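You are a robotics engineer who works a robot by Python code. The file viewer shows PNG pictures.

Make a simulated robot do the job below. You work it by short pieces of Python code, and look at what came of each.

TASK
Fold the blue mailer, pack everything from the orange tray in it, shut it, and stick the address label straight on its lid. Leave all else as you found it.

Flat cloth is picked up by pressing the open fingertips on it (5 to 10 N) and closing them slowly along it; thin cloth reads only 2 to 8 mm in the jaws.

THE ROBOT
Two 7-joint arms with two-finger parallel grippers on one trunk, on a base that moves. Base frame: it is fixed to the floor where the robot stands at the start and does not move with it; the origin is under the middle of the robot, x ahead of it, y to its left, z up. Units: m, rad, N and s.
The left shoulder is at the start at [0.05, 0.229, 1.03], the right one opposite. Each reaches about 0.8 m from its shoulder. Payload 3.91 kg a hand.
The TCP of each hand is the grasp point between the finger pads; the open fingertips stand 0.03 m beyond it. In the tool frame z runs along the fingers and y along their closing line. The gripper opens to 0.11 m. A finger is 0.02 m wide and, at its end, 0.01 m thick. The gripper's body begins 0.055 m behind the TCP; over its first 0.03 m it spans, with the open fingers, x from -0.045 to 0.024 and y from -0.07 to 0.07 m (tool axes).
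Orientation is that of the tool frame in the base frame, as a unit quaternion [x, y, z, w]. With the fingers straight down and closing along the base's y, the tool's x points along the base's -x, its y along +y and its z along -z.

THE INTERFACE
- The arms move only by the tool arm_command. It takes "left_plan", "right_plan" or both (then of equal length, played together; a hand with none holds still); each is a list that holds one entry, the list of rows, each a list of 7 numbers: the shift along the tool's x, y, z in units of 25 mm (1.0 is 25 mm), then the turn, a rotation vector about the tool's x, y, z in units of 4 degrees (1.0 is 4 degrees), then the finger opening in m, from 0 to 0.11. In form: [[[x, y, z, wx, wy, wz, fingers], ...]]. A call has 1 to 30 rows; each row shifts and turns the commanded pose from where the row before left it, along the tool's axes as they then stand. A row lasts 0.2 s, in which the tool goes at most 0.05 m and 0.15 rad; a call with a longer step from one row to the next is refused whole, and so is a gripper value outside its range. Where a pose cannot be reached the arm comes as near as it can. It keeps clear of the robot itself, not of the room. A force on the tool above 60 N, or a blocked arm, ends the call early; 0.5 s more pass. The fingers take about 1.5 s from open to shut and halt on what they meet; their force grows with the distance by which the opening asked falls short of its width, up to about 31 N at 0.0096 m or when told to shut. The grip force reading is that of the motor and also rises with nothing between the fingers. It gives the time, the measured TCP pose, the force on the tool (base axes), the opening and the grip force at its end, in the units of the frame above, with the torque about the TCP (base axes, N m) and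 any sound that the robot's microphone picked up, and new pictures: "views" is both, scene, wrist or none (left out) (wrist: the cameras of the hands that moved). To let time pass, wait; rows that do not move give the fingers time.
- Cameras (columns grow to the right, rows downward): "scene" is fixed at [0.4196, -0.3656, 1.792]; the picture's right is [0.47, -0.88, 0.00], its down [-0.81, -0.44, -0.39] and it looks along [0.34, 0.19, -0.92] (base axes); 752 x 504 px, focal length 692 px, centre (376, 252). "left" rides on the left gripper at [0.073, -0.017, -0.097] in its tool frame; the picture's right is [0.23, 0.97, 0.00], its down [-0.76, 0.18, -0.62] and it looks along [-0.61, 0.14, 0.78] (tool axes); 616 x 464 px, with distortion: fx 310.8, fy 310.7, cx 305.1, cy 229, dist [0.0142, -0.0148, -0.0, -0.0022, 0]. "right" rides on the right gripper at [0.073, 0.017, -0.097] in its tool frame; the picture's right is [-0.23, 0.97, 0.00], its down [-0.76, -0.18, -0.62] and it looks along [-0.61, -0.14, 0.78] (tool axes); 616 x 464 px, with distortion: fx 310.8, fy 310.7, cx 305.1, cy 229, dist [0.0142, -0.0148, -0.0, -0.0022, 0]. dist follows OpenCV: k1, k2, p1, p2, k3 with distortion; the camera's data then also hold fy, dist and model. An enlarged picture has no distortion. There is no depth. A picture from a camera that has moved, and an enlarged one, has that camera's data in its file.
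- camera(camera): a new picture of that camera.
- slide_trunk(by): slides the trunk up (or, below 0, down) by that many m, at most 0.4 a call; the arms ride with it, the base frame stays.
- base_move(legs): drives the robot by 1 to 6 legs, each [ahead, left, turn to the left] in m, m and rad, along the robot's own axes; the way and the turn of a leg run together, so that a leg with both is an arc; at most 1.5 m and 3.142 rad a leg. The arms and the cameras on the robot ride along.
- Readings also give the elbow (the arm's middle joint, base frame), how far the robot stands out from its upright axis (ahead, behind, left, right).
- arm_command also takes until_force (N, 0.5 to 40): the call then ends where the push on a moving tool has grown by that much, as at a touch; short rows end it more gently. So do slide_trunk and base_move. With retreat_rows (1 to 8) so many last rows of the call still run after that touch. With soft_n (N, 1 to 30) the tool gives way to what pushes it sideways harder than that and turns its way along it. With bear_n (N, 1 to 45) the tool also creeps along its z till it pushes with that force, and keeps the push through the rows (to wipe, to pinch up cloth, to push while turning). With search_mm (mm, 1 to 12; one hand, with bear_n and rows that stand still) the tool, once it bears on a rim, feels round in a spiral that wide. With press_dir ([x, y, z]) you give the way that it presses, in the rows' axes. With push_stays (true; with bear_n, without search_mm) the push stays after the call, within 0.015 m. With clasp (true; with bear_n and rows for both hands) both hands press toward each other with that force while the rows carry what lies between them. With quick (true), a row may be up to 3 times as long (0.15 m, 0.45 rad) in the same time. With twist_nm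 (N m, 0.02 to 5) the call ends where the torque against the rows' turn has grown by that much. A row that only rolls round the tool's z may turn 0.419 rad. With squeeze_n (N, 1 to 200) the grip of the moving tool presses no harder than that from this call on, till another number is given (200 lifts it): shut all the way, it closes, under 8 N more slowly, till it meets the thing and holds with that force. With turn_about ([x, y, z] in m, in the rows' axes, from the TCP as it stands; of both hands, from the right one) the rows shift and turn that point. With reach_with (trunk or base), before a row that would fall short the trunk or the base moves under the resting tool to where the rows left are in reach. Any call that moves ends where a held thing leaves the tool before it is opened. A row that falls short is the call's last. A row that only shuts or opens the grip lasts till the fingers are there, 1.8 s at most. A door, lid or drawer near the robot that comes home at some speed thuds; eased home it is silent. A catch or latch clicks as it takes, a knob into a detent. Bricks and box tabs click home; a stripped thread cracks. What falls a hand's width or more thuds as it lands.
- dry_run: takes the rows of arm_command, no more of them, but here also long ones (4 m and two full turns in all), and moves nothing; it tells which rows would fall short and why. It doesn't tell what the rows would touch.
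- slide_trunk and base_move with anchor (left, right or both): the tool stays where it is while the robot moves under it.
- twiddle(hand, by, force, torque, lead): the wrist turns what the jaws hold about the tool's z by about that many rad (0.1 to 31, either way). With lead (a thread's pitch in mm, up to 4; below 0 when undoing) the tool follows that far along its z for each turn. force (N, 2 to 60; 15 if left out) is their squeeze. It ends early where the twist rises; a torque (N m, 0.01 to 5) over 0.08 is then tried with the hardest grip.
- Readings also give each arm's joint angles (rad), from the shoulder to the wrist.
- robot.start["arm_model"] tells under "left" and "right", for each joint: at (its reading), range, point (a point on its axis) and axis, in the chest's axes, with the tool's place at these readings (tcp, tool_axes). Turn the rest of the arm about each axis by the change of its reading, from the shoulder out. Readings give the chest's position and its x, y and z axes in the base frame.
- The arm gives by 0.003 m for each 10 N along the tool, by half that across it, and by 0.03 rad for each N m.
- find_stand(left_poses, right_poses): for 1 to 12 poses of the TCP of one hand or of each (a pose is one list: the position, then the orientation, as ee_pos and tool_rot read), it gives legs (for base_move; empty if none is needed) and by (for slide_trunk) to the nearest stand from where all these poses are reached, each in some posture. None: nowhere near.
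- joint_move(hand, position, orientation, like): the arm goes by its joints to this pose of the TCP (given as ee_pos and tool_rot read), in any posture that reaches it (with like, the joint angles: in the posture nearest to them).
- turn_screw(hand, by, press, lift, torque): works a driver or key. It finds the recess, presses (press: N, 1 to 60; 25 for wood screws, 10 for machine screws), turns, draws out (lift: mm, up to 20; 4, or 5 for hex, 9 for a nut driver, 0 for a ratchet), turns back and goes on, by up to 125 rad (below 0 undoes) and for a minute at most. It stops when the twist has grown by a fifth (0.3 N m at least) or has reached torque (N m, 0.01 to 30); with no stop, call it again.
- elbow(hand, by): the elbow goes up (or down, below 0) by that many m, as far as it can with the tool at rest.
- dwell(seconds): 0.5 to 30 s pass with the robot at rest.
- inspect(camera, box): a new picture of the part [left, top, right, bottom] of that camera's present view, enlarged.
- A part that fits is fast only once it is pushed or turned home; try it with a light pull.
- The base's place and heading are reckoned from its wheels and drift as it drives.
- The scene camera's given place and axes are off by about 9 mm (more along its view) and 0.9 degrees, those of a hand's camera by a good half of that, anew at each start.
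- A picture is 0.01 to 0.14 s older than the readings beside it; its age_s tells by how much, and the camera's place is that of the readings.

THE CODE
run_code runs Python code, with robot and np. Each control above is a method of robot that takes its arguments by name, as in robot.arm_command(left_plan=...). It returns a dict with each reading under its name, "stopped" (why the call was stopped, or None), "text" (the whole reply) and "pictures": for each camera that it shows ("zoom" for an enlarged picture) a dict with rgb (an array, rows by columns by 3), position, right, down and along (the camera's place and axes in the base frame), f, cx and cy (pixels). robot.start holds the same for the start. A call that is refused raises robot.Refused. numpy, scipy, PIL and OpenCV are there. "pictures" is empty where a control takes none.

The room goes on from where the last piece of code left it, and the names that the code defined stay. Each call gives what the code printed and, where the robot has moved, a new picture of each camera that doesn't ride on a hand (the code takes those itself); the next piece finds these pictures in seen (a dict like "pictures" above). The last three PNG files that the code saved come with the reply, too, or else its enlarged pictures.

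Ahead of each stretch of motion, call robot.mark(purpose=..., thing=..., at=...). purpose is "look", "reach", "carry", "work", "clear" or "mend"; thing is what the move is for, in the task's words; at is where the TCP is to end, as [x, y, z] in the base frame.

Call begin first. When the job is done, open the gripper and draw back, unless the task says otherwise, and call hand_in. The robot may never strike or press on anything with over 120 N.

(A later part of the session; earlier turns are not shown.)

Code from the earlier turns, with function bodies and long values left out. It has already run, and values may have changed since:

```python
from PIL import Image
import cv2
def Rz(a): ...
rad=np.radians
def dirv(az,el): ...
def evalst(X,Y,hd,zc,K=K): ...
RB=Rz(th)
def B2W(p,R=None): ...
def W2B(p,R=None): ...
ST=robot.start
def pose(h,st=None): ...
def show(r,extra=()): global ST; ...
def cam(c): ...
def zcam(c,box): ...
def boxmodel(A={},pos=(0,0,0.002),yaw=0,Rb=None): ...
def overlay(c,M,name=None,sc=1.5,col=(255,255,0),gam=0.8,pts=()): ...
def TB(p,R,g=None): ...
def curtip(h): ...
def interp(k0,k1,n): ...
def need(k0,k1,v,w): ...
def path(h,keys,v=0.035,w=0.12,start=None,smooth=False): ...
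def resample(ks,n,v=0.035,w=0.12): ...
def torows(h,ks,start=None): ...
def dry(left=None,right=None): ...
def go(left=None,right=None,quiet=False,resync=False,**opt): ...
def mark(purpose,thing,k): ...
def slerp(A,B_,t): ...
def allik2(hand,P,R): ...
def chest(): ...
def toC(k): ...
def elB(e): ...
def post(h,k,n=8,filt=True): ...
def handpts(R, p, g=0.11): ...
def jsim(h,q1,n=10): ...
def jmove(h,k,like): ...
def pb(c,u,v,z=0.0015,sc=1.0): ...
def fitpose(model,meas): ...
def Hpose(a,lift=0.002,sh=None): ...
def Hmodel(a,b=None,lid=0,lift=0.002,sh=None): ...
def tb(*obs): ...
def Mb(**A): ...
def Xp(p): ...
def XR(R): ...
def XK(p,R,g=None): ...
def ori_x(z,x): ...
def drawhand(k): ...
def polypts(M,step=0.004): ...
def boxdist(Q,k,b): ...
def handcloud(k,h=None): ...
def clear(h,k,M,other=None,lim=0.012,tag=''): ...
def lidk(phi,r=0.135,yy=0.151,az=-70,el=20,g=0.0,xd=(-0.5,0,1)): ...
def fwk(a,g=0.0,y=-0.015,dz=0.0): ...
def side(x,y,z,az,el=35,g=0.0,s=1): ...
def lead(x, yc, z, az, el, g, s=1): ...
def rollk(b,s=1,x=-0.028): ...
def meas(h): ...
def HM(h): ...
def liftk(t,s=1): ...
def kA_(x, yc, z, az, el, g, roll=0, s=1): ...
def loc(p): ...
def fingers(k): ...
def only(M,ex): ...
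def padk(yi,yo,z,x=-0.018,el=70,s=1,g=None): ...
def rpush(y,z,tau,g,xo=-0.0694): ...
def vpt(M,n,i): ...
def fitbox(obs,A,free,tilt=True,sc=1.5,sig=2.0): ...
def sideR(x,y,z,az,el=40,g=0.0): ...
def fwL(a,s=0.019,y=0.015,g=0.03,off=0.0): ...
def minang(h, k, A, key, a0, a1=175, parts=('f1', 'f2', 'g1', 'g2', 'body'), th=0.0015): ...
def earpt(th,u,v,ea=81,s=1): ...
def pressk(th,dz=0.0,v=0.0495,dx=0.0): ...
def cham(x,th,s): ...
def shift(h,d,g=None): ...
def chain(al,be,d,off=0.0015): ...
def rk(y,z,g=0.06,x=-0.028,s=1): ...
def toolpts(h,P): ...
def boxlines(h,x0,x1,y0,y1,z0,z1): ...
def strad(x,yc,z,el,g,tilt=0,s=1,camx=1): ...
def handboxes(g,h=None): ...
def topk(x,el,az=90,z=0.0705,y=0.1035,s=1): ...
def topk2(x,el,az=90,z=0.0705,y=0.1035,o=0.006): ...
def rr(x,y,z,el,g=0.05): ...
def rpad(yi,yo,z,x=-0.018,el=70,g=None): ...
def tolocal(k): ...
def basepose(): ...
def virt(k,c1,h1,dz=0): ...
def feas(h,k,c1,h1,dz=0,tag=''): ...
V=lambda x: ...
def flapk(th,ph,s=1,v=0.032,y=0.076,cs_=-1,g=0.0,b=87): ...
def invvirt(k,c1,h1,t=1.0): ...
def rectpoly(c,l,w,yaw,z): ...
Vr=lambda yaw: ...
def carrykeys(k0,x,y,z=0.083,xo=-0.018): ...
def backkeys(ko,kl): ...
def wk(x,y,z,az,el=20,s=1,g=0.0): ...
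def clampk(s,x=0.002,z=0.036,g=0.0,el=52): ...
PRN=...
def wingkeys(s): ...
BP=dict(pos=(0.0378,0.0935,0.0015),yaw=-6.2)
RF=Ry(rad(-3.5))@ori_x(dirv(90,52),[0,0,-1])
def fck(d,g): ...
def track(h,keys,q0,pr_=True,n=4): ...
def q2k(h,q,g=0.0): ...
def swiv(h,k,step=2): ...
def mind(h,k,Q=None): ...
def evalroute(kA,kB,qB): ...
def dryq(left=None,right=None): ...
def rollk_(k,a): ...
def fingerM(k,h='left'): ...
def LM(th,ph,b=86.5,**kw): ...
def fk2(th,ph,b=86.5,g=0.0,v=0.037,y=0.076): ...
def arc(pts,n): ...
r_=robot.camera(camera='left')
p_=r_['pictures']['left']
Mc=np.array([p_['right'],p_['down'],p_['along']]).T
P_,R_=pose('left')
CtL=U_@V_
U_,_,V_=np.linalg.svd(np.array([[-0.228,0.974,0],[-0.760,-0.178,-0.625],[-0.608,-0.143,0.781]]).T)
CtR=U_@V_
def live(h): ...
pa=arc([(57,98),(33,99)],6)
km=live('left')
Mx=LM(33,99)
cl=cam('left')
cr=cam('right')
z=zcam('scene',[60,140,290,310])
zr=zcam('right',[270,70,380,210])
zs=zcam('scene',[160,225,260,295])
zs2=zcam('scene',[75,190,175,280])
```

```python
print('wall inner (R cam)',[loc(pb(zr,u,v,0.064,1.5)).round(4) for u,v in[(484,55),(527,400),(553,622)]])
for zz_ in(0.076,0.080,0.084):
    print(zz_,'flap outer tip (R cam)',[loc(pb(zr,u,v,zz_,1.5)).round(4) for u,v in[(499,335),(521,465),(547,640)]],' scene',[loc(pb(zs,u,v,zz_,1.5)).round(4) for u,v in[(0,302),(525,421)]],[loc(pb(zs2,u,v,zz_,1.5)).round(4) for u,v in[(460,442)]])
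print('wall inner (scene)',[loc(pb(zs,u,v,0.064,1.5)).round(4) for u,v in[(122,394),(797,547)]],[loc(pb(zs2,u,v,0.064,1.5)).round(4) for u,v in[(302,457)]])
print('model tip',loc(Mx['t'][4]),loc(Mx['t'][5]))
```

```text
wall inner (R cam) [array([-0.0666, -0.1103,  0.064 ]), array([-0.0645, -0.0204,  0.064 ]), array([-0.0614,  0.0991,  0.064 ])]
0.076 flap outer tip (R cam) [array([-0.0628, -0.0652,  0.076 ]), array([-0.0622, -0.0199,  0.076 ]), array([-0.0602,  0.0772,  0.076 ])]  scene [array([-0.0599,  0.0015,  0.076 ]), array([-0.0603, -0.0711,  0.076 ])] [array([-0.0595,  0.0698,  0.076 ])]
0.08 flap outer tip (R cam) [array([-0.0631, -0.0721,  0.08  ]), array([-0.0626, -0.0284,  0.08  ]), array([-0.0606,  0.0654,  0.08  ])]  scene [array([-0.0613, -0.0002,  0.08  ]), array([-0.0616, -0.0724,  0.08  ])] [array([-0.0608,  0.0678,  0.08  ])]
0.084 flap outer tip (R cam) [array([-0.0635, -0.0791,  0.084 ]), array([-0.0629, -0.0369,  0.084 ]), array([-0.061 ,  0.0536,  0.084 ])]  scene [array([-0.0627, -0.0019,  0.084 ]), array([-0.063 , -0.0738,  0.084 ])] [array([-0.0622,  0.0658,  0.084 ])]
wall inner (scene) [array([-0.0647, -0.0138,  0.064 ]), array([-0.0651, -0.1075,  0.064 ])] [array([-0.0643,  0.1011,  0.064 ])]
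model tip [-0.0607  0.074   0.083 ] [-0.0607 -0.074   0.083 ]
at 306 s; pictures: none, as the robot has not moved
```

```python
ERR=np.array([0.0003,0.001,0.0008])
pa=arc([(32.5,99),(29,100.5),(23,100.5)],5)
r=go(left=pa,until_force=4)
km=live('left');print(loc(km[0]),loc(flapk(23,100.5,v=0.037,b=86.5)[0]))
def sv(c_,name,sc=1.5,g=0.55): Image.fromarray(cv2.resize(np.clip(255*(c_['rgb']/255.)**g,0,255).astype(np.uint8),None,fx=sc,fy=sc,interpolation=cv2.INTER_CUBIC)).save(name)
zr=zcam('right',[270,70,380,210]);sv(zr,'r0.png')
zs=zcam('scene',[160,225,260,295]);sv(zs,'s1.png')
zs2=zcam('scene',[75,190,175,280]);sv(zs2,'s2.png')
```

```text
t 307.5 stopped: None
  left tipB [-0.0089  0.174   0.0792] z [-0.11 -0.99 -0.  ] y [-0.97  0.1   0.22] F_B [1.5 1.3 2.1] T_B [0.31 0.1  0.04] w 0.0016 gf 31.1
  right tipB [-0.025  -0.0354  0.1388] z [ 0.11  0.6  -0.79] y [-0.99  0.1  -0.06] F_B [ 0.5 -0.3 -1.4] T_B [ 0.    0.   -0.04] w 0.0 gf 23.8
  | left joints allow a turn about the tool's z of: [1.571, -5.76]
  lag left [ 0.0014 -0.0001  0.0019] 0.003
[-0.0553  0.076   0.0781] [-0.0564  0.076   0.0782]
at 307 s; pictures: scene, r0.png, s1.png, s2.png
```

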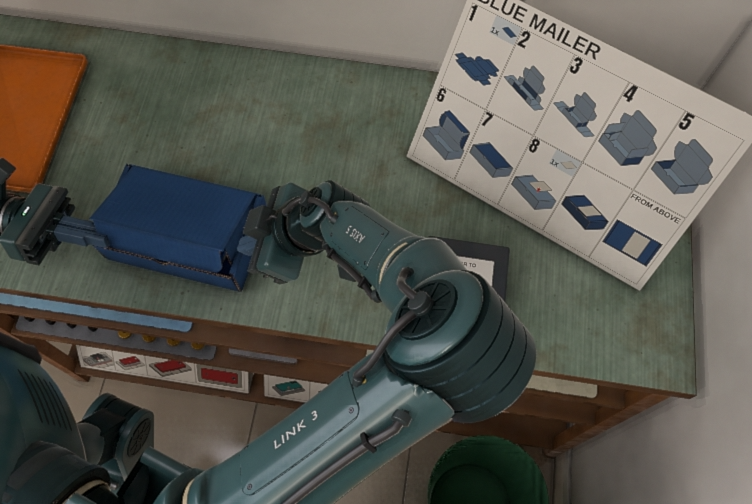

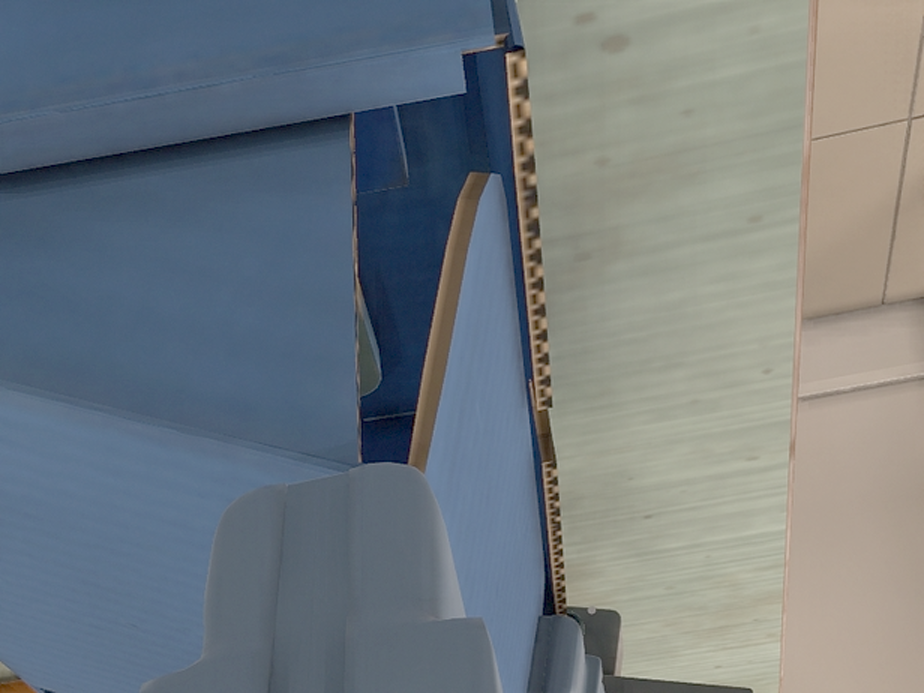

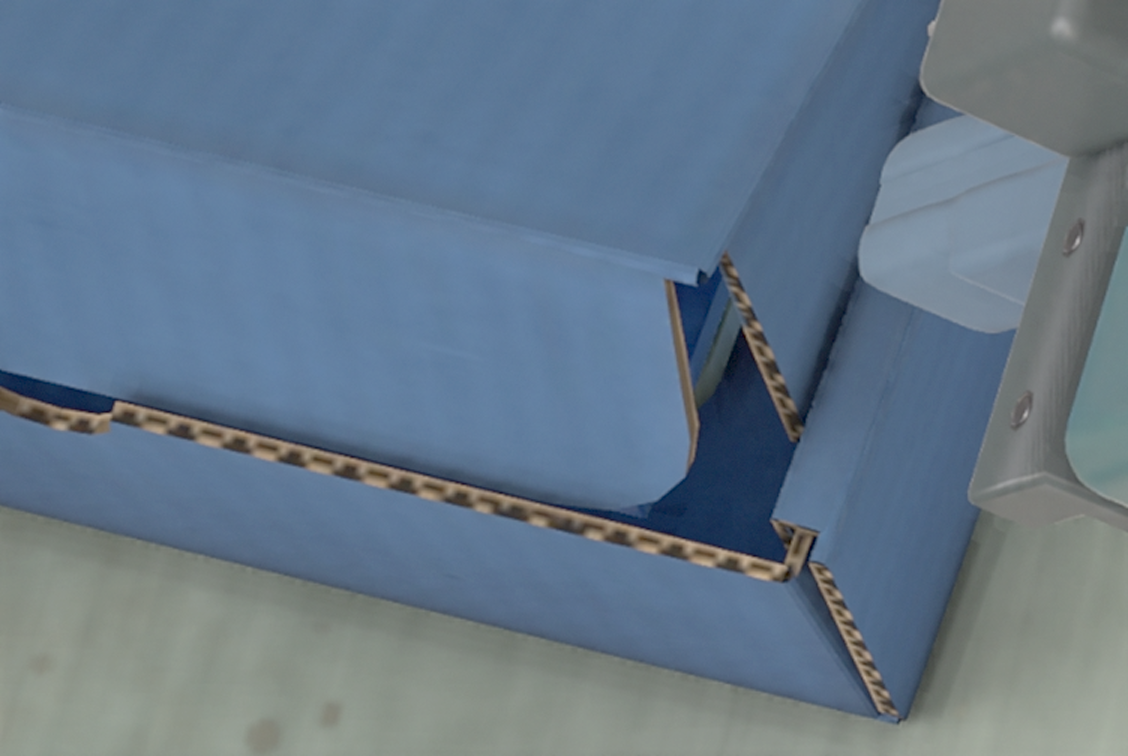

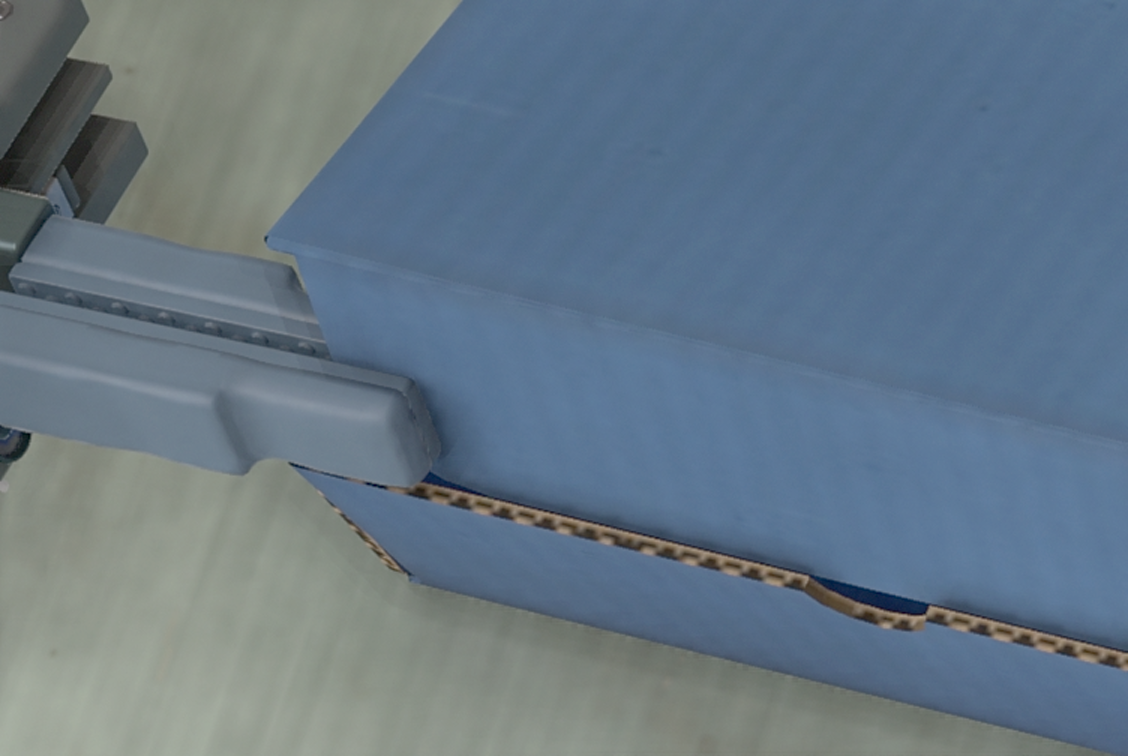

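```python
print('wall inner (R cam)',[loc(pb(zr,u,v,0.064,1.5)).round(4) for u,v in[(506,55),(538,400),(555,610)]])
print('wall inner (scene)',[loc(pb(zs,u,v,0.064,1.5)).round(4) for u,v in[(115,402),(787,565)]])
for zz_ in(0.054,0.058,0.062):
    print(zz_,'R',[loc(pb(zr,u,v,zz_,1.5)).round(4) for u,v in[(505,200),(527,400),(545,590)]],' scene',[loc(pb(zs,u,v,zz_,1.5)).round(4) for u,v in[(0,371),(110,397),(570,506)]])
print('crease',[ (zz_,loc(pb(zs,700,280,zz_,1.5)).round(4),loc(pb(zs2,268,243,zz_,1.5)).round(4)) for zz_ in(0.11,0.115)])
print('front bottom corners',loc(pb(zs,897,720,0.0,1.5)),loc(pb(zs2,412,580,0.0,1.5)),'top',loc(pb(zs,790,580,0.064,1.5)))
```

```text
wall inner (R cam) [array([-0.0692, -0.1094,  0.064 ]), array([-0.0664, -0.0196,  0.064 ]), array([-0.0624,  0.0908,  0.064 ])]
wall inner (scene) [array([-0.066 , -0.0133,  0.064 ]), array([-0.0678, -0.107 ,  0.064 ])]
0.054 R [array([-0.0658, -0.0655,  0.054 ]), array([-0.0639, -0.0009,  0.054 ]), array([-0.0601,  0.1027,  0.054 ])]  scene [array([-0.062 ,  0.0072,  0.054 ]), array([-0.0622, -0.0084,  0.054 ]), array([-0.0631, -0.0733,  0.054 ])]
0.058 R [array([-0.066 , -0.0713,  0.058 ]), array([-0.0641, -0.0086,  0.058 ]), array([-0.0604,  0.092 ,  0.058 ])]  scene [array([-0.0633,  0.0056,  0.058 ]), array([-0.0635, -0.01  ,  0.058 ]), array([-0.0644, -0.0747,  0.058 ])]
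0.062 R [array([-0.0662, -0.0772,  0.062 ]), array([-0.0644, -0.0163,  0.062 ]), array([-0.0608,  0.0814,  0.062 ])]  scene [array([-0.0647,  0.0039,  0.062 ]), array([-0.0649, -0.0116,  0.062 ]), array([-0.0657, -0.076 ,  0.062 ])]
crease [(0.11, array([-0.0483, -0.0981,  0.11  ]), array([-0.0443,  0.0973,  0.11  ])), (0.115, array([-0.0501, -0.0997,  0.115 ]), array([-0.0461,  0.0946,  0.115 ]))]
front bottom corners [-0.0656 -0.11    0.    ] [-0.0617  0.1057  0.    ] top [-0.0697 -0.108   0.064 ]
at 307 s; pictures: none, as the robot has not moved
```

```python
Mx=LM(22.5,100)
kh=XK([-0.022,-0.015,0.122],RF,0.0)
ph=path('right',[XK([-0.025,-0.04,0.142],RF,0.0),kh],smooth=True,v=0.03)
for i,k in enumerate(ph): clear('right',k,Mx,other=meas('left'),lim=0.015,tag=str(i)+str(loc(k[0]).round(3)))
print(dryq(right=ph))
mark('reach','blue mailer lid',XK([-0.022,-0.015,0.113],RF,0.0))
r=go(right=ph,quiet=True)
print(loc(meas('right')[0]))
pd=path('right',[XK([-0.0235,-0.015,0.107],RF,0.0)],v=0.002)
r=go(right=pd,until_force=2.5)
print(loc(live('right')[0]),loc(live('left')[0]),loc(curtip('right')[0]))
zs=zcam('scene',[75,150,290,300]);sv(zs,'s1.png')
cl=cam('left');sv(cl,'l0.png')
```

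```text
0[-0.043 -0.11   0.141] bench 135 | 
1[-0.037 -0.085  0.141] bench 135 | 
2[-0.031 -0.061  0.14 ] bench 135 | 
3[-0.025 -0.036  0.136] bench 130 | 
4[-0.022 -0.015  0.122] bench 116 | f1-lid 9, f2-lid 13
every row is in reach
  lag right [ 0.0016 -0.0024 -0.0001] 0.005
[-0.0201 -0.0173  0.1218]
t 311.4 stopped: stopped in row 7 (right hand): the force on the tool changed by as much as was asked; the commanded pose now lies on the row's line, as far along as the tool got
  left tipB [-0.0086  0.1739  0.0789] z [-0.1  -0.99 -0.  ] y [-0.97  0.1   0.22] F_B [ 0.4 -0.5  1. ] T_B [0.05 0.1  0.08] w 0.0016 gf 31.2
  right tipB [0.016  0.0784 0.1139] z [ 0.12  0.6  -0.79] y [-0.99  0.11 -0.06] F_B [0.1 0.1 0.2] T_B [-0.01 -0.01  0.01] w 0.0 gf 24.2
  | right joints allow a turn about the tool's z of: [1.745, -5.411]
  | stopped in row 7 (right hand): the force on the tool changed by as much as was asked; the commanded pose now lies on the row's line, as far along as the tool got
[-0.022  -0.0159  0.1128] [-0.0549  0.076   0.0779] [-0.02   -0.0173  0.1139]
at 311 s; pictures: scene, s1.png, l0.png
```

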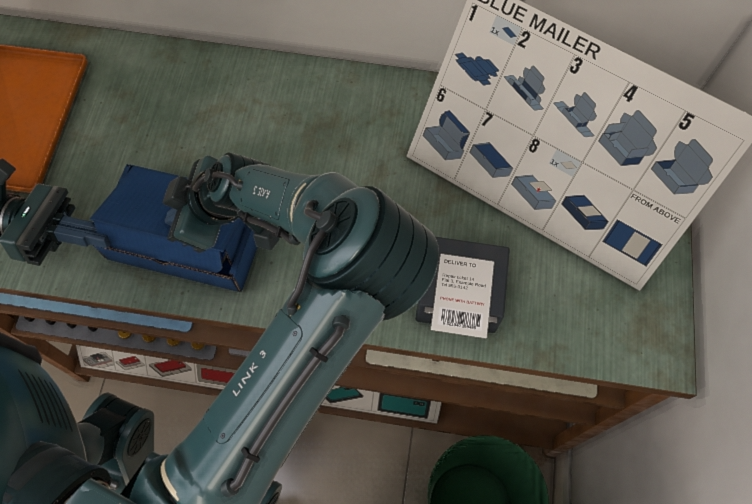

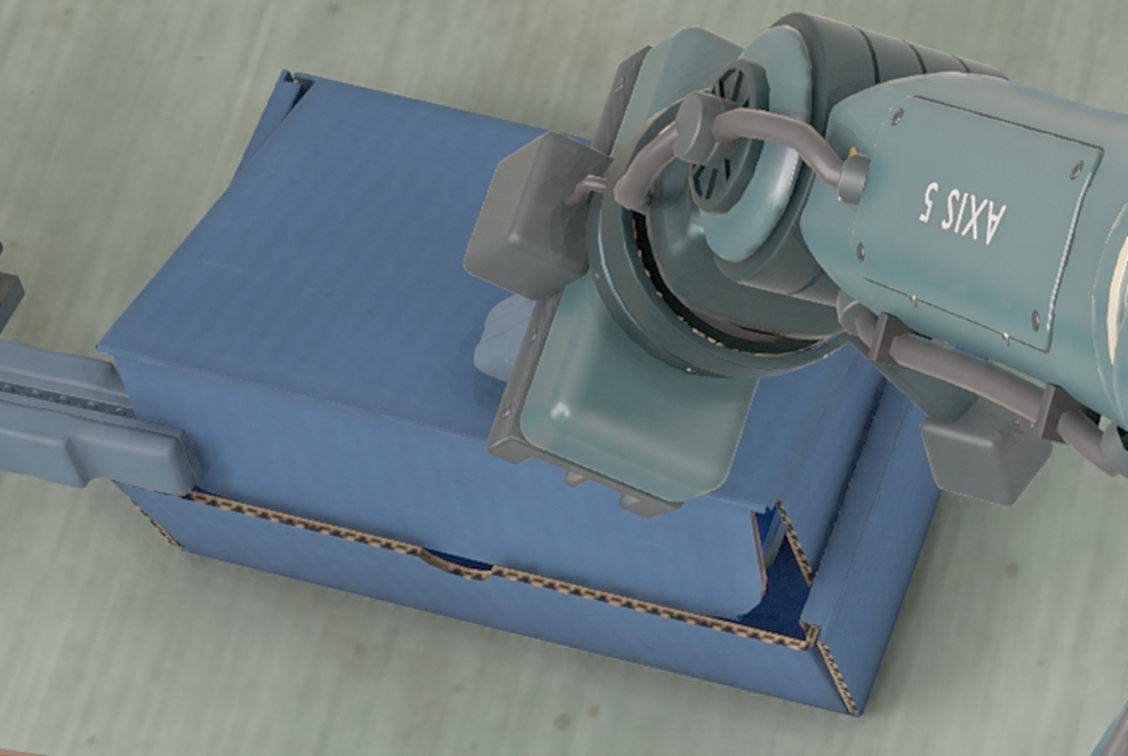

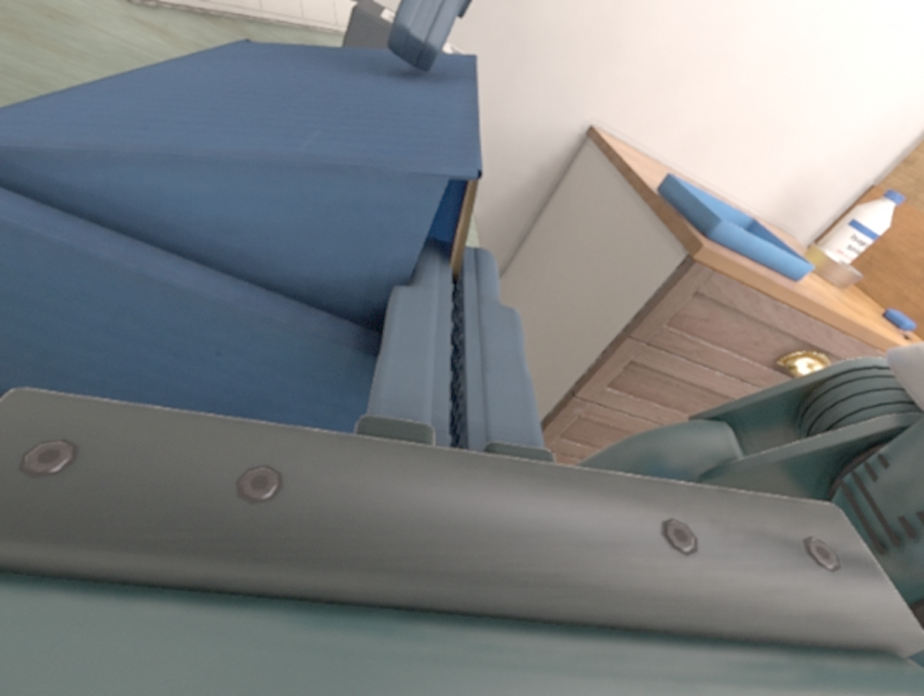

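```python
mark('work','blue mailer lid',shift('right',[-0.001,0,-0.003]))
r=go(right=[shift('right',[-0.001,0,-0.003])],quiet=True);print((RB.T@r['right_force']).round(1),(RB.T@r['left_force']).round(1))
ka=shift('left',[-0.0015,0,0.0005],0.0065)
kb=shift('left',[-0.0025,0.03,0.0015],0.0065)
mark('clear','blue mailer tuck flap',kb)
r=go(left=[ka,ka,ka]+interp(ka,kb,5))
print(loc(meas('right')[0]),loc(meas('left')[0]))
zs=zcam('scene',[75,150,290,300]);sv(zs,'s1.png')
cl=cam('left');sv(cl,'l0.png')
cr=cam('right');sv(cr,'r0.png')
```

```text
[ 0.9 -1.5  4.1] [ 1.  -0.4  1.2]
t 313.8 stopped: None
  left tipB [-0.0084  0.2032  0.0819] z [-0.1  -0.99 -0.  ] y [-0.97  0.1   0.22] F_B [ 1.1 -0.3  0.4] T_B [ 0.02 -0.02 -0.02] w 0.0071 gf 0.0
  right tipB [0.0151 0.0796 0.1114] z [ 0.12  0.6  -0.79] y [-0.99  0.11 -0.07] F_B [1.1 0.6 3.8] T_B [ 0.04 -0.01  0.01] w 0.0 gf 24.7
  | left joints allow a turn about the tool's z of: [0.698, -5.76]
  lag left [ 0.0011 -0.001   0.0031] 0.007
[-0.0211 -0.0163  0.1114] [-0.0578  0.1041  0.0819]
at 314 s; pictures: scene, s1.png, l0.png, r0.png
```

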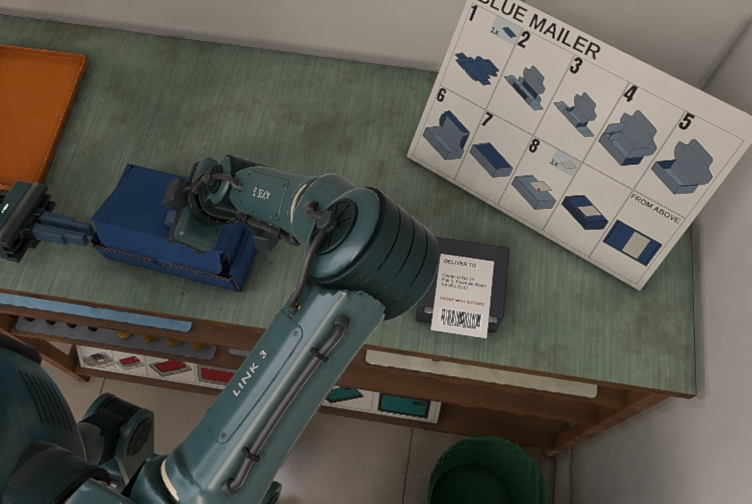

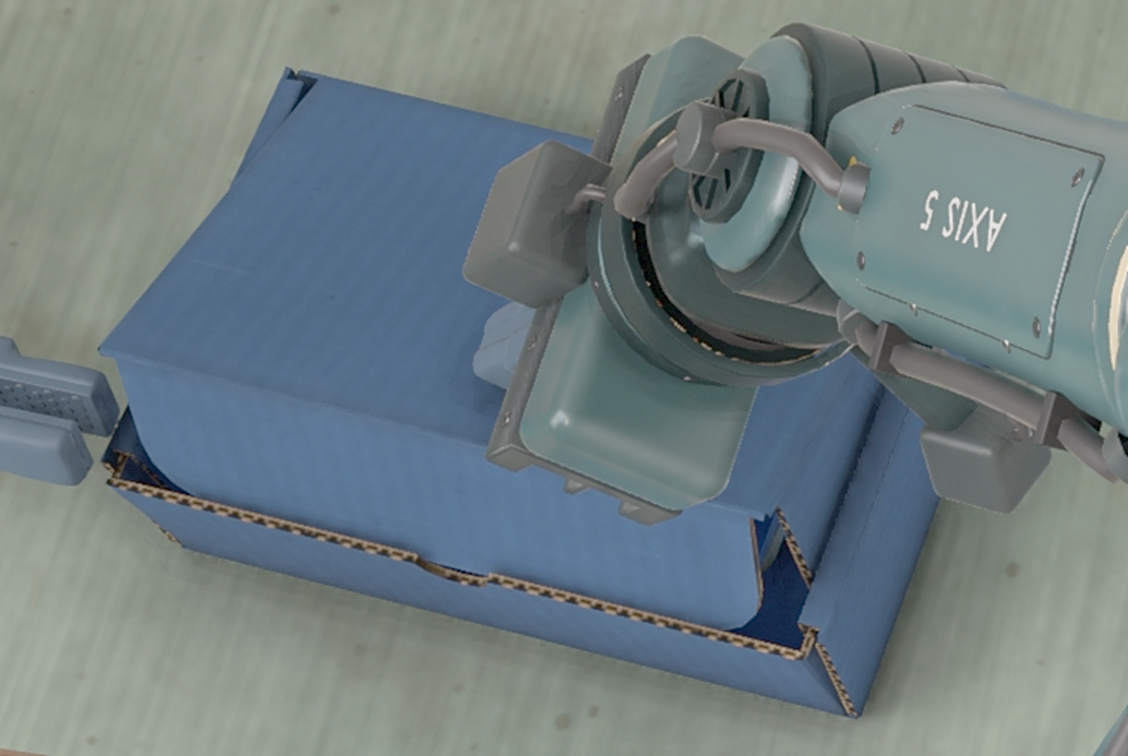

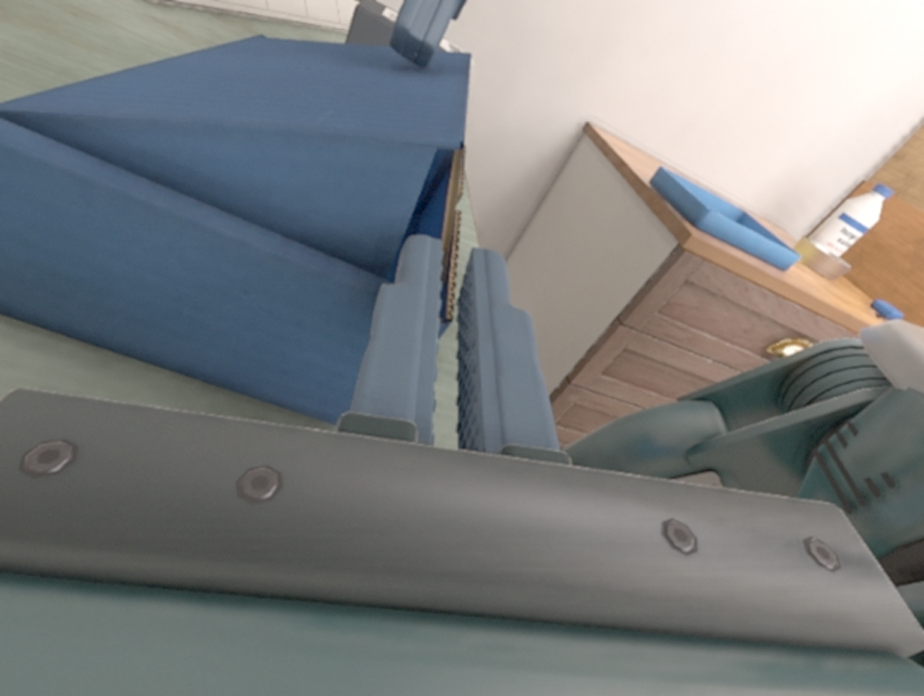

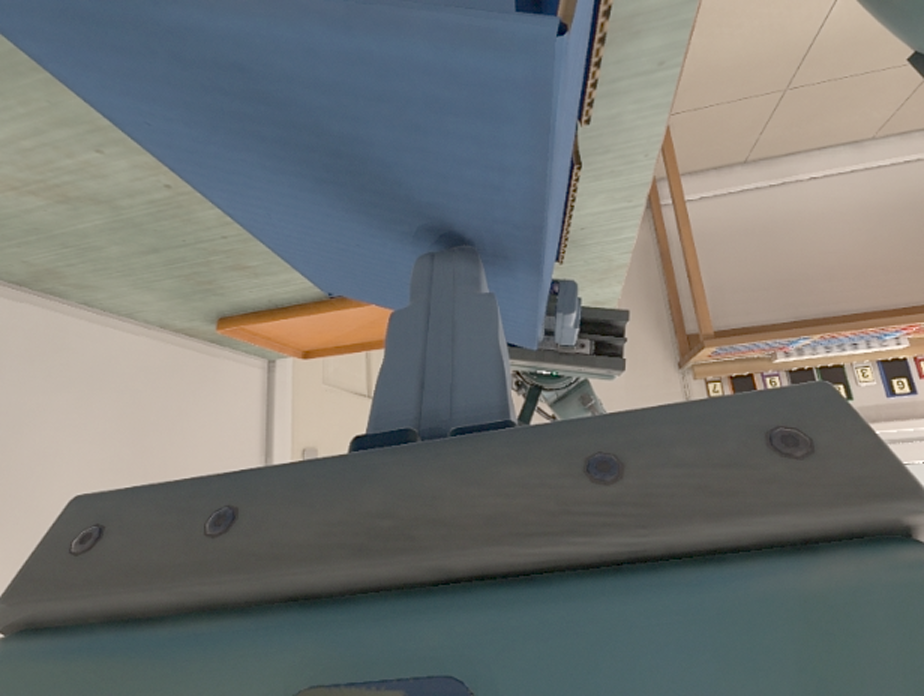

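```python
k0r=curtip('right');c0=loc(k0r[0]);print(c0)
def lidp(th):
    Hh=np.array([0.072,0.064]);a=rad(th);a0=rad(22.8)
    d=0.1096*np.array([-np.cos(a)+np.cos(a0),np.sin(a)-np.sin(a0)])
    return (k0r[0]+Rz(rad(BP['yaw']))@np.array([d[0],0,d[1]]),k0r[1],0.0)
pr_=[lidp(t) for t in np.linspace(22.8,3,9)[1:]]
kl_end=shift('left',[0,0.085,0.035],0.03)
pl_=interp(curtip('left'),kl_end,8)
print(dryq(left=pl_,right=pr_))
mark('work','blue mailer lid',lidp(0))
r=go(left=pl_,right=pr_)
print(loc(meas('right')[0]),loc(meas('left')[0]))
zs=zcam('scene',[75,150,290,300]);sv(zs,'s1.png')
cl=cam('left');sv(cl,'l0.png')
cr=cam('right');sv(cr,'r0.png')
```

```text
[-0.021  -0.0173  0.1109]
every row is in reach
t 316.2 stopped: None
  left tipB [0.0015 0.2868 0.1145] z [-0.1  -0.99 -0.  ] y [-0.97  0.1   0.22] F_B [-0.6 -0.3  0.4] T_B [ 0.01 -0.03  0.01] w 0.0305 gf 0.0
  right tipB [0.0051 0.0821 0.073 ] z [ 0.12  0.6  -0.79] y [-0.99  0.11 -0.06] F_B [-0.  -0.3  0.3] T_B [ 0.02 -0.02  0.  ] w 0.0 gf 24.5
  | left joints allow a turn about the tool's z of: [0.698, -5.411]
  | right joints allow a turn about the tool's z of: [1.92, -5.411]
  lag left [ 0.0019 -0.0019  0.0007] 0.004
  lag right [-0.0016  0.0026 -0.0012] 0.002
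[-0.0312 -0.0149  0.073 ] [-0.0569  0.1883  0.1145]
at 316 s; pictures: scene, s1.png, l0.png, r0.png
```

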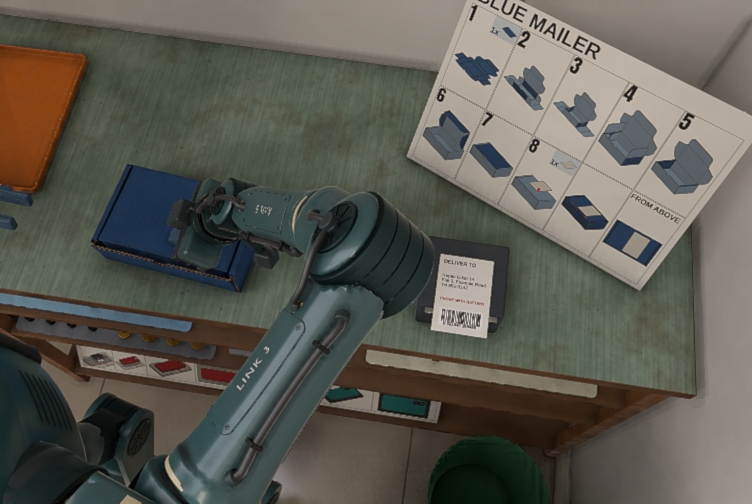

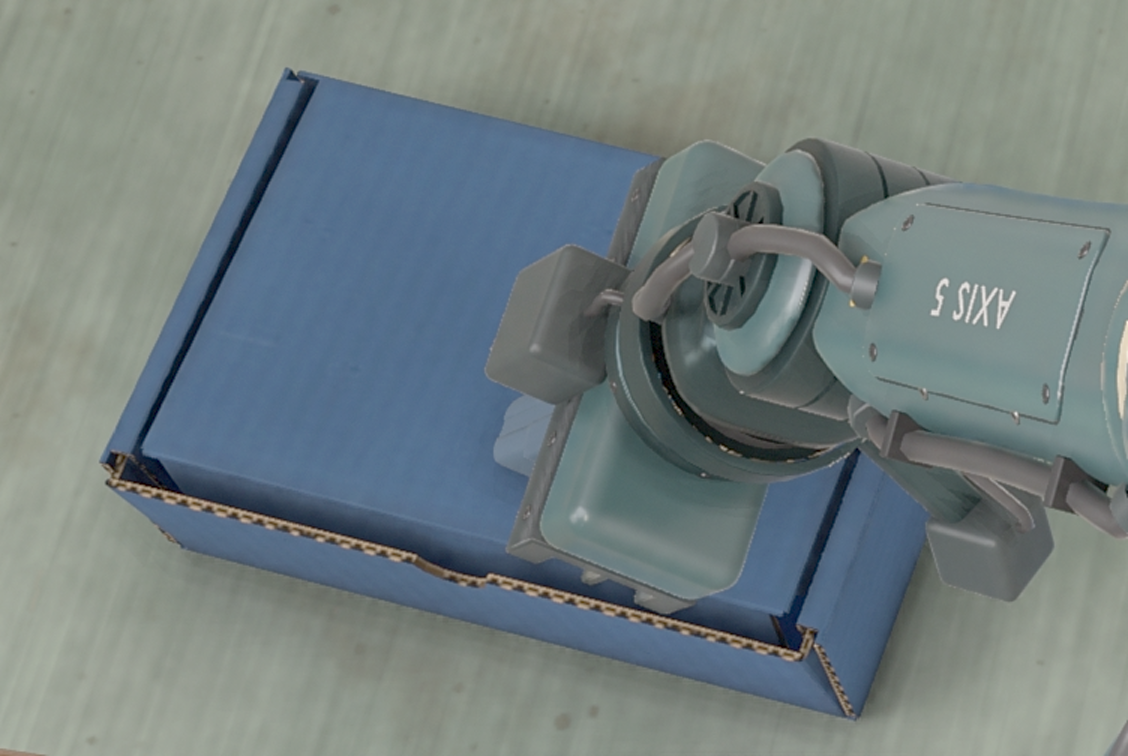

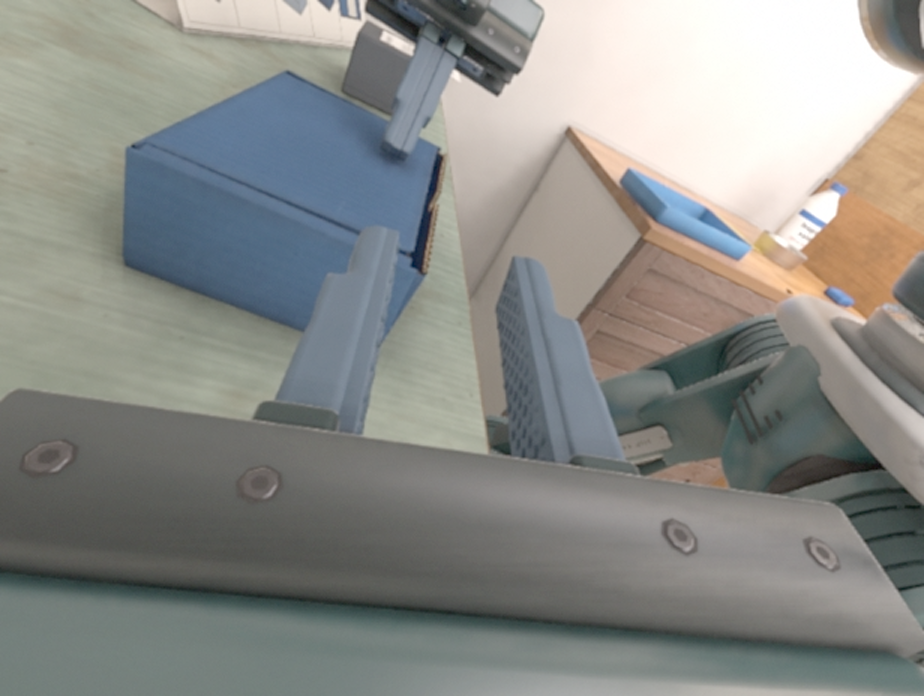

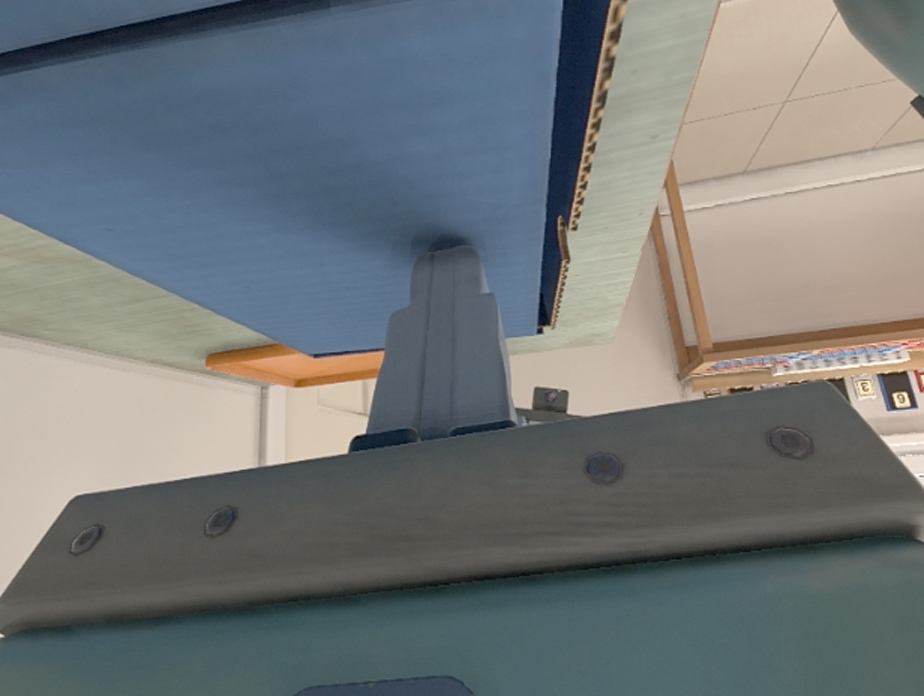

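```python
pd=path('right',[shift('right',[0,0,-0.010])],v=0.002)
r=go(right=pd,until_force=7)
print(loc(meas('right')[0]))
zs=zcam('scene',[75,150,290,300]);sv(zs,'s1.png')
cl=zcam('left',[70,30,310,230]);sv(cl,'l0.png')
```

```text
t 318.0 stopped: stopped in row 5 (right hand): the force on the tool changed by as much as was asked; the commanded pose now lies on the row's line, as far along as the tool got
  left tipB [0.0013 0.2866 0.1146] z [-0.11 -0.99 -0.  ] y [-0.97  0.11  0.22] F_B [-0.2 -0.2 -0.6] T_B [-0.   -0.01 -0.01] w 0.0305 gf 0.1
  right tipB [0.0053 0.081  0.0681] z [ 0.12  0.6  -0.79] y [-0.99  0.11 -0.07] F_B [-0.1 -0.9  1.6] T_B [-0.01 -0.02  0.02] w 0.0 gf 24.5
  | right joints allow a turn about the tool's z of: [1.92, -5.411]
  | stopped in row 5 (right hand): the force on the tool changed by as much as was asked; the commanded pose now lies on the row's line, as far along as the tool got
[-0.0309 -0.0159  0.0681]
at 318 s; pictures: scene, s1.png, l0.png
```

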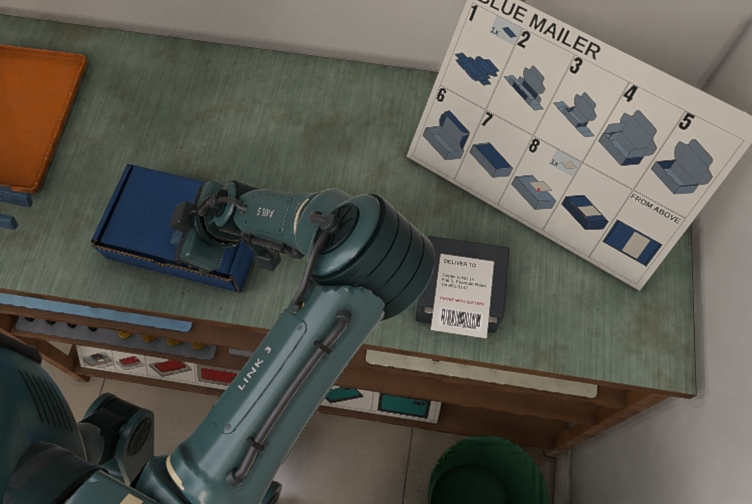

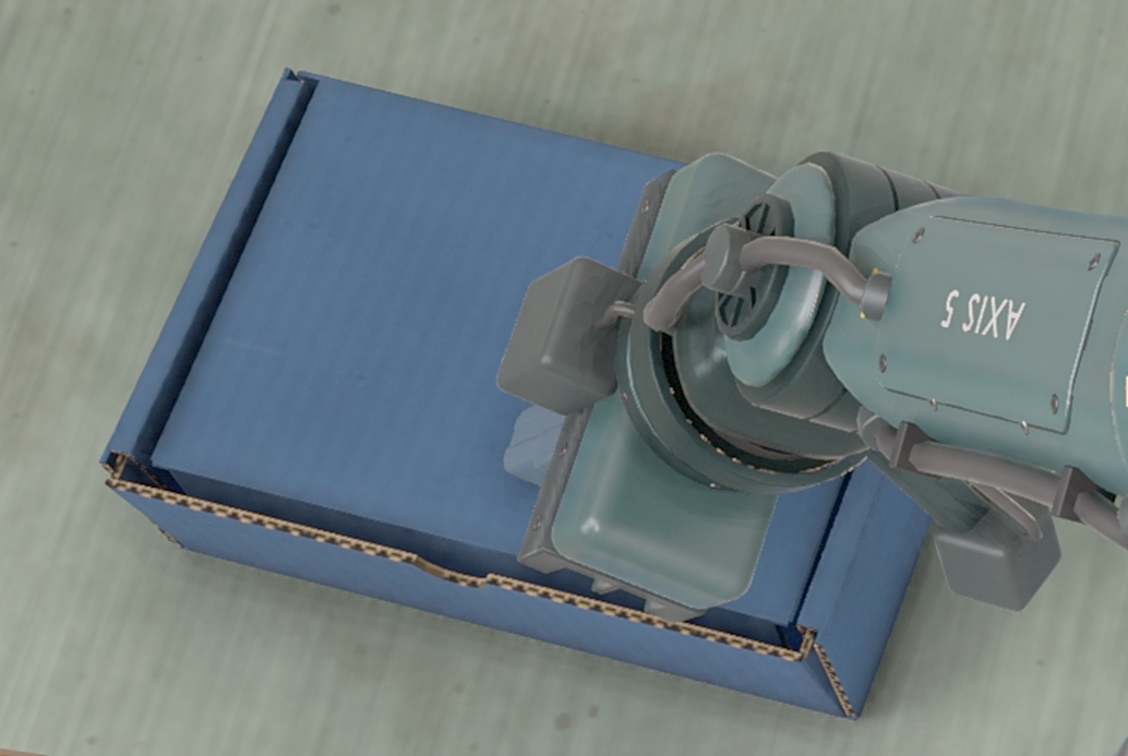

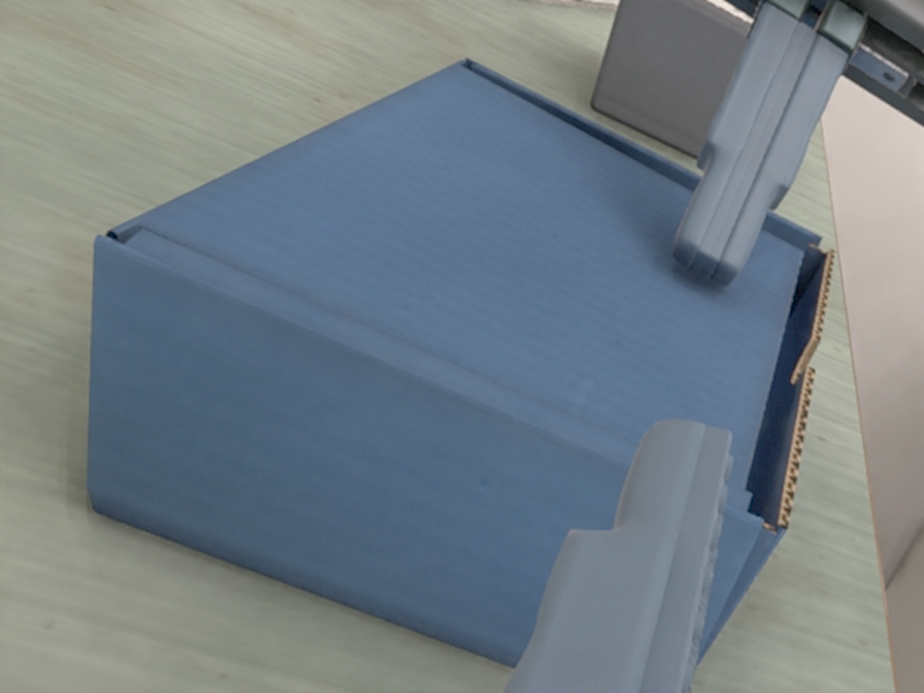

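```python
zl=zcam('scene',[410,230,520,345]);sv(zl,'lab.png',1.5,0.7)
zl2=zcam('left',[210,0,330,90]);sv(zl2,'lab2.png',1.5,0.7)
print(PRN if 'PRN' in globals() else None)
```

```text
{'prn': array([[-0.075, -0.275,  0.076],
       [ 0.055, -0.275,  0.076],
       [ 0.055, -0.4  ,  0.076],
       [-0.075, -0.4  ,  0.076]]), 'prn2': array([[-0.06 , -0.275,  0.   ],
       [ 0.055, -0.275,  0.   ],
       [ 0.055, -0.275,  0.076],
       [-0.06 , -0.275,  0.076]])}
at 318 s; pictures: lab.png, lab2.png
```

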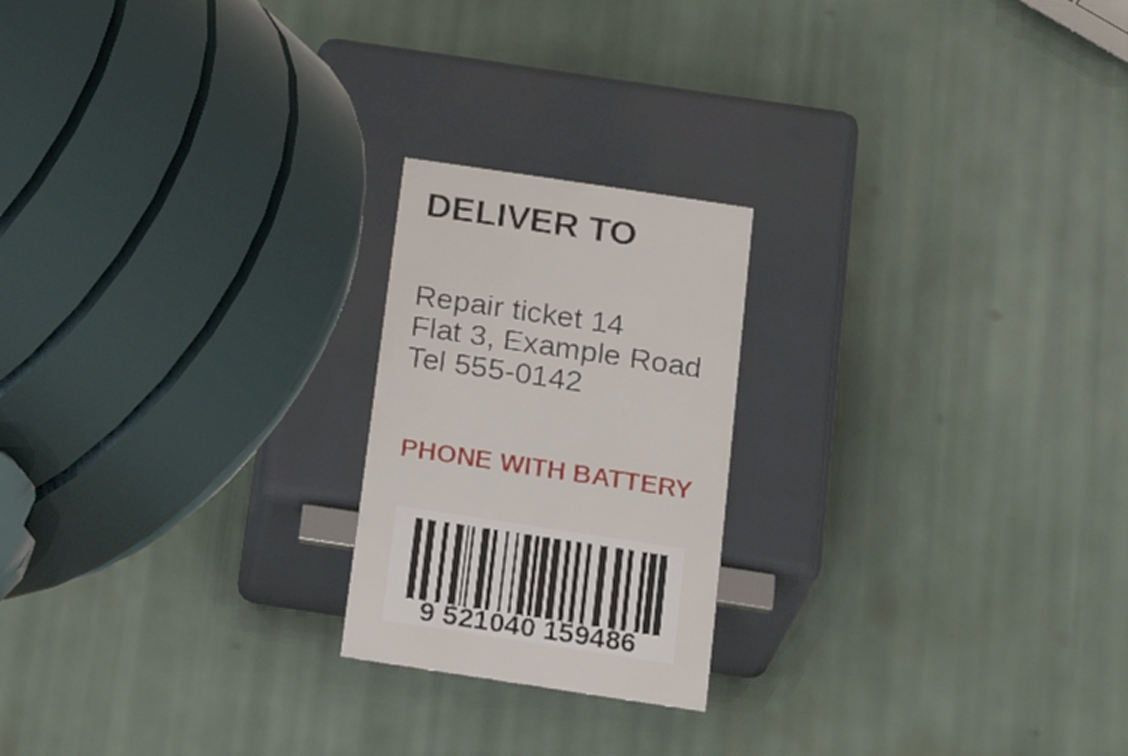

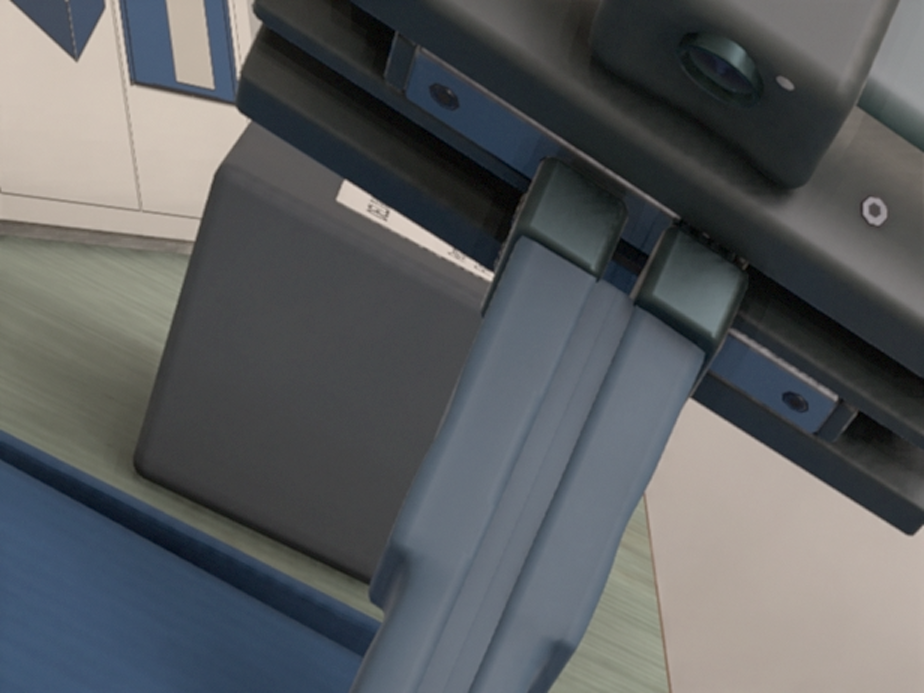

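```python
LC=[(405,157),(753.5,208),(706,711),(341,656)]
print(tb((zl,*LC[0]),(zl2,336,201)) if False else '')
for z_ in(0.068,0.072,0.076,0.080):
    P4=np.array([pb(zl,u,v,z_,1.5) for u,v in LC]);print(z_,P4[:,:2].round(4).tolist(),'sides',np.linalg.norm(P4-np.roll(P4,-1,0),axis=1).round(4),'left cam',pb(zl2,336,201,z_,1.5).round(4))
print('printer top corners z.072',[pb(zl,u,v,0.072,1.5).round(4) for u,v in[(322,38),(858,115),(820,575),(262,492)]])
print('printer bottom front',[pb(zl,u,v,0.0,1.5).round(4) for u,v in[(240,598),(765,676)]], 'left cam back-left bottom',pb(zl2,135,470,0,1.5))
print('bar',[pb(zl,u,v,0.07,1.5).round(4) for u,v in[(302,505),(299,541),(774,573),(772,610)]])
```

```text
0.068 [[0.0299, -0.2991], [0.0272, -0.3756], [-0.0875, -0.3718], [-0.0849, -0.2952]] sides [0.0766 0.1147 0.0766 0.1148] left cam [ 0.0258 -0.333   0.068 ]
0.072 [[0.0281, -0.2989], [0.0254, -0.3751], [-0.0887, -0.3712], [-0.0861, -0.295]] sides [0.0762 0.1142 0.0763 0.1143] left cam [ 0.0264 -0.3061  0.072 ]
0.076 [[0.0264, -0.2986], [0.0237, -0.3745], [-0.0899, -0.3706], [-0.0873, -0.2947]] sides [0.0759 0.1137 0.076  0.1138] left cam [ 0.0271 -0.2793  0.076 ]
0.08 [[0.0247, -0.2984], [0.022, -0.3739], [-0.0911, -0.3701], [-0.0886, -0.2945]] sides [0.0756 0.1132 0.0756 0.1133] left cam [ 0.0277 -0.2524  0.08  ]
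printer top corners z.072 [array([ 0.0543, -0.2784,  0.072 ]), array([ 0.0503, -0.3967,  0.072 ]), array([-0.0563, -0.3933,  0.072 ]), array([-0.0523, -0.2752,  0.072 ])]
printer bottom front [array([-0.053, -0.275,  0.   ]), array([-0.0569, -0.3939,  0.    ])] left cam back-left bottom [ 0.0533 -0.2757  0.    ]
bar [array([-0.0534, -0.2839,  0.07  ]), array([-0.0615, -0.284 ,  0.07  ]), array([-0.0563, -0.384 ,  0.07  ]), array([-0.0645, -0.384 ,  0.07  ])]
at 318 s; pictures: none, as the robot has not moved
```

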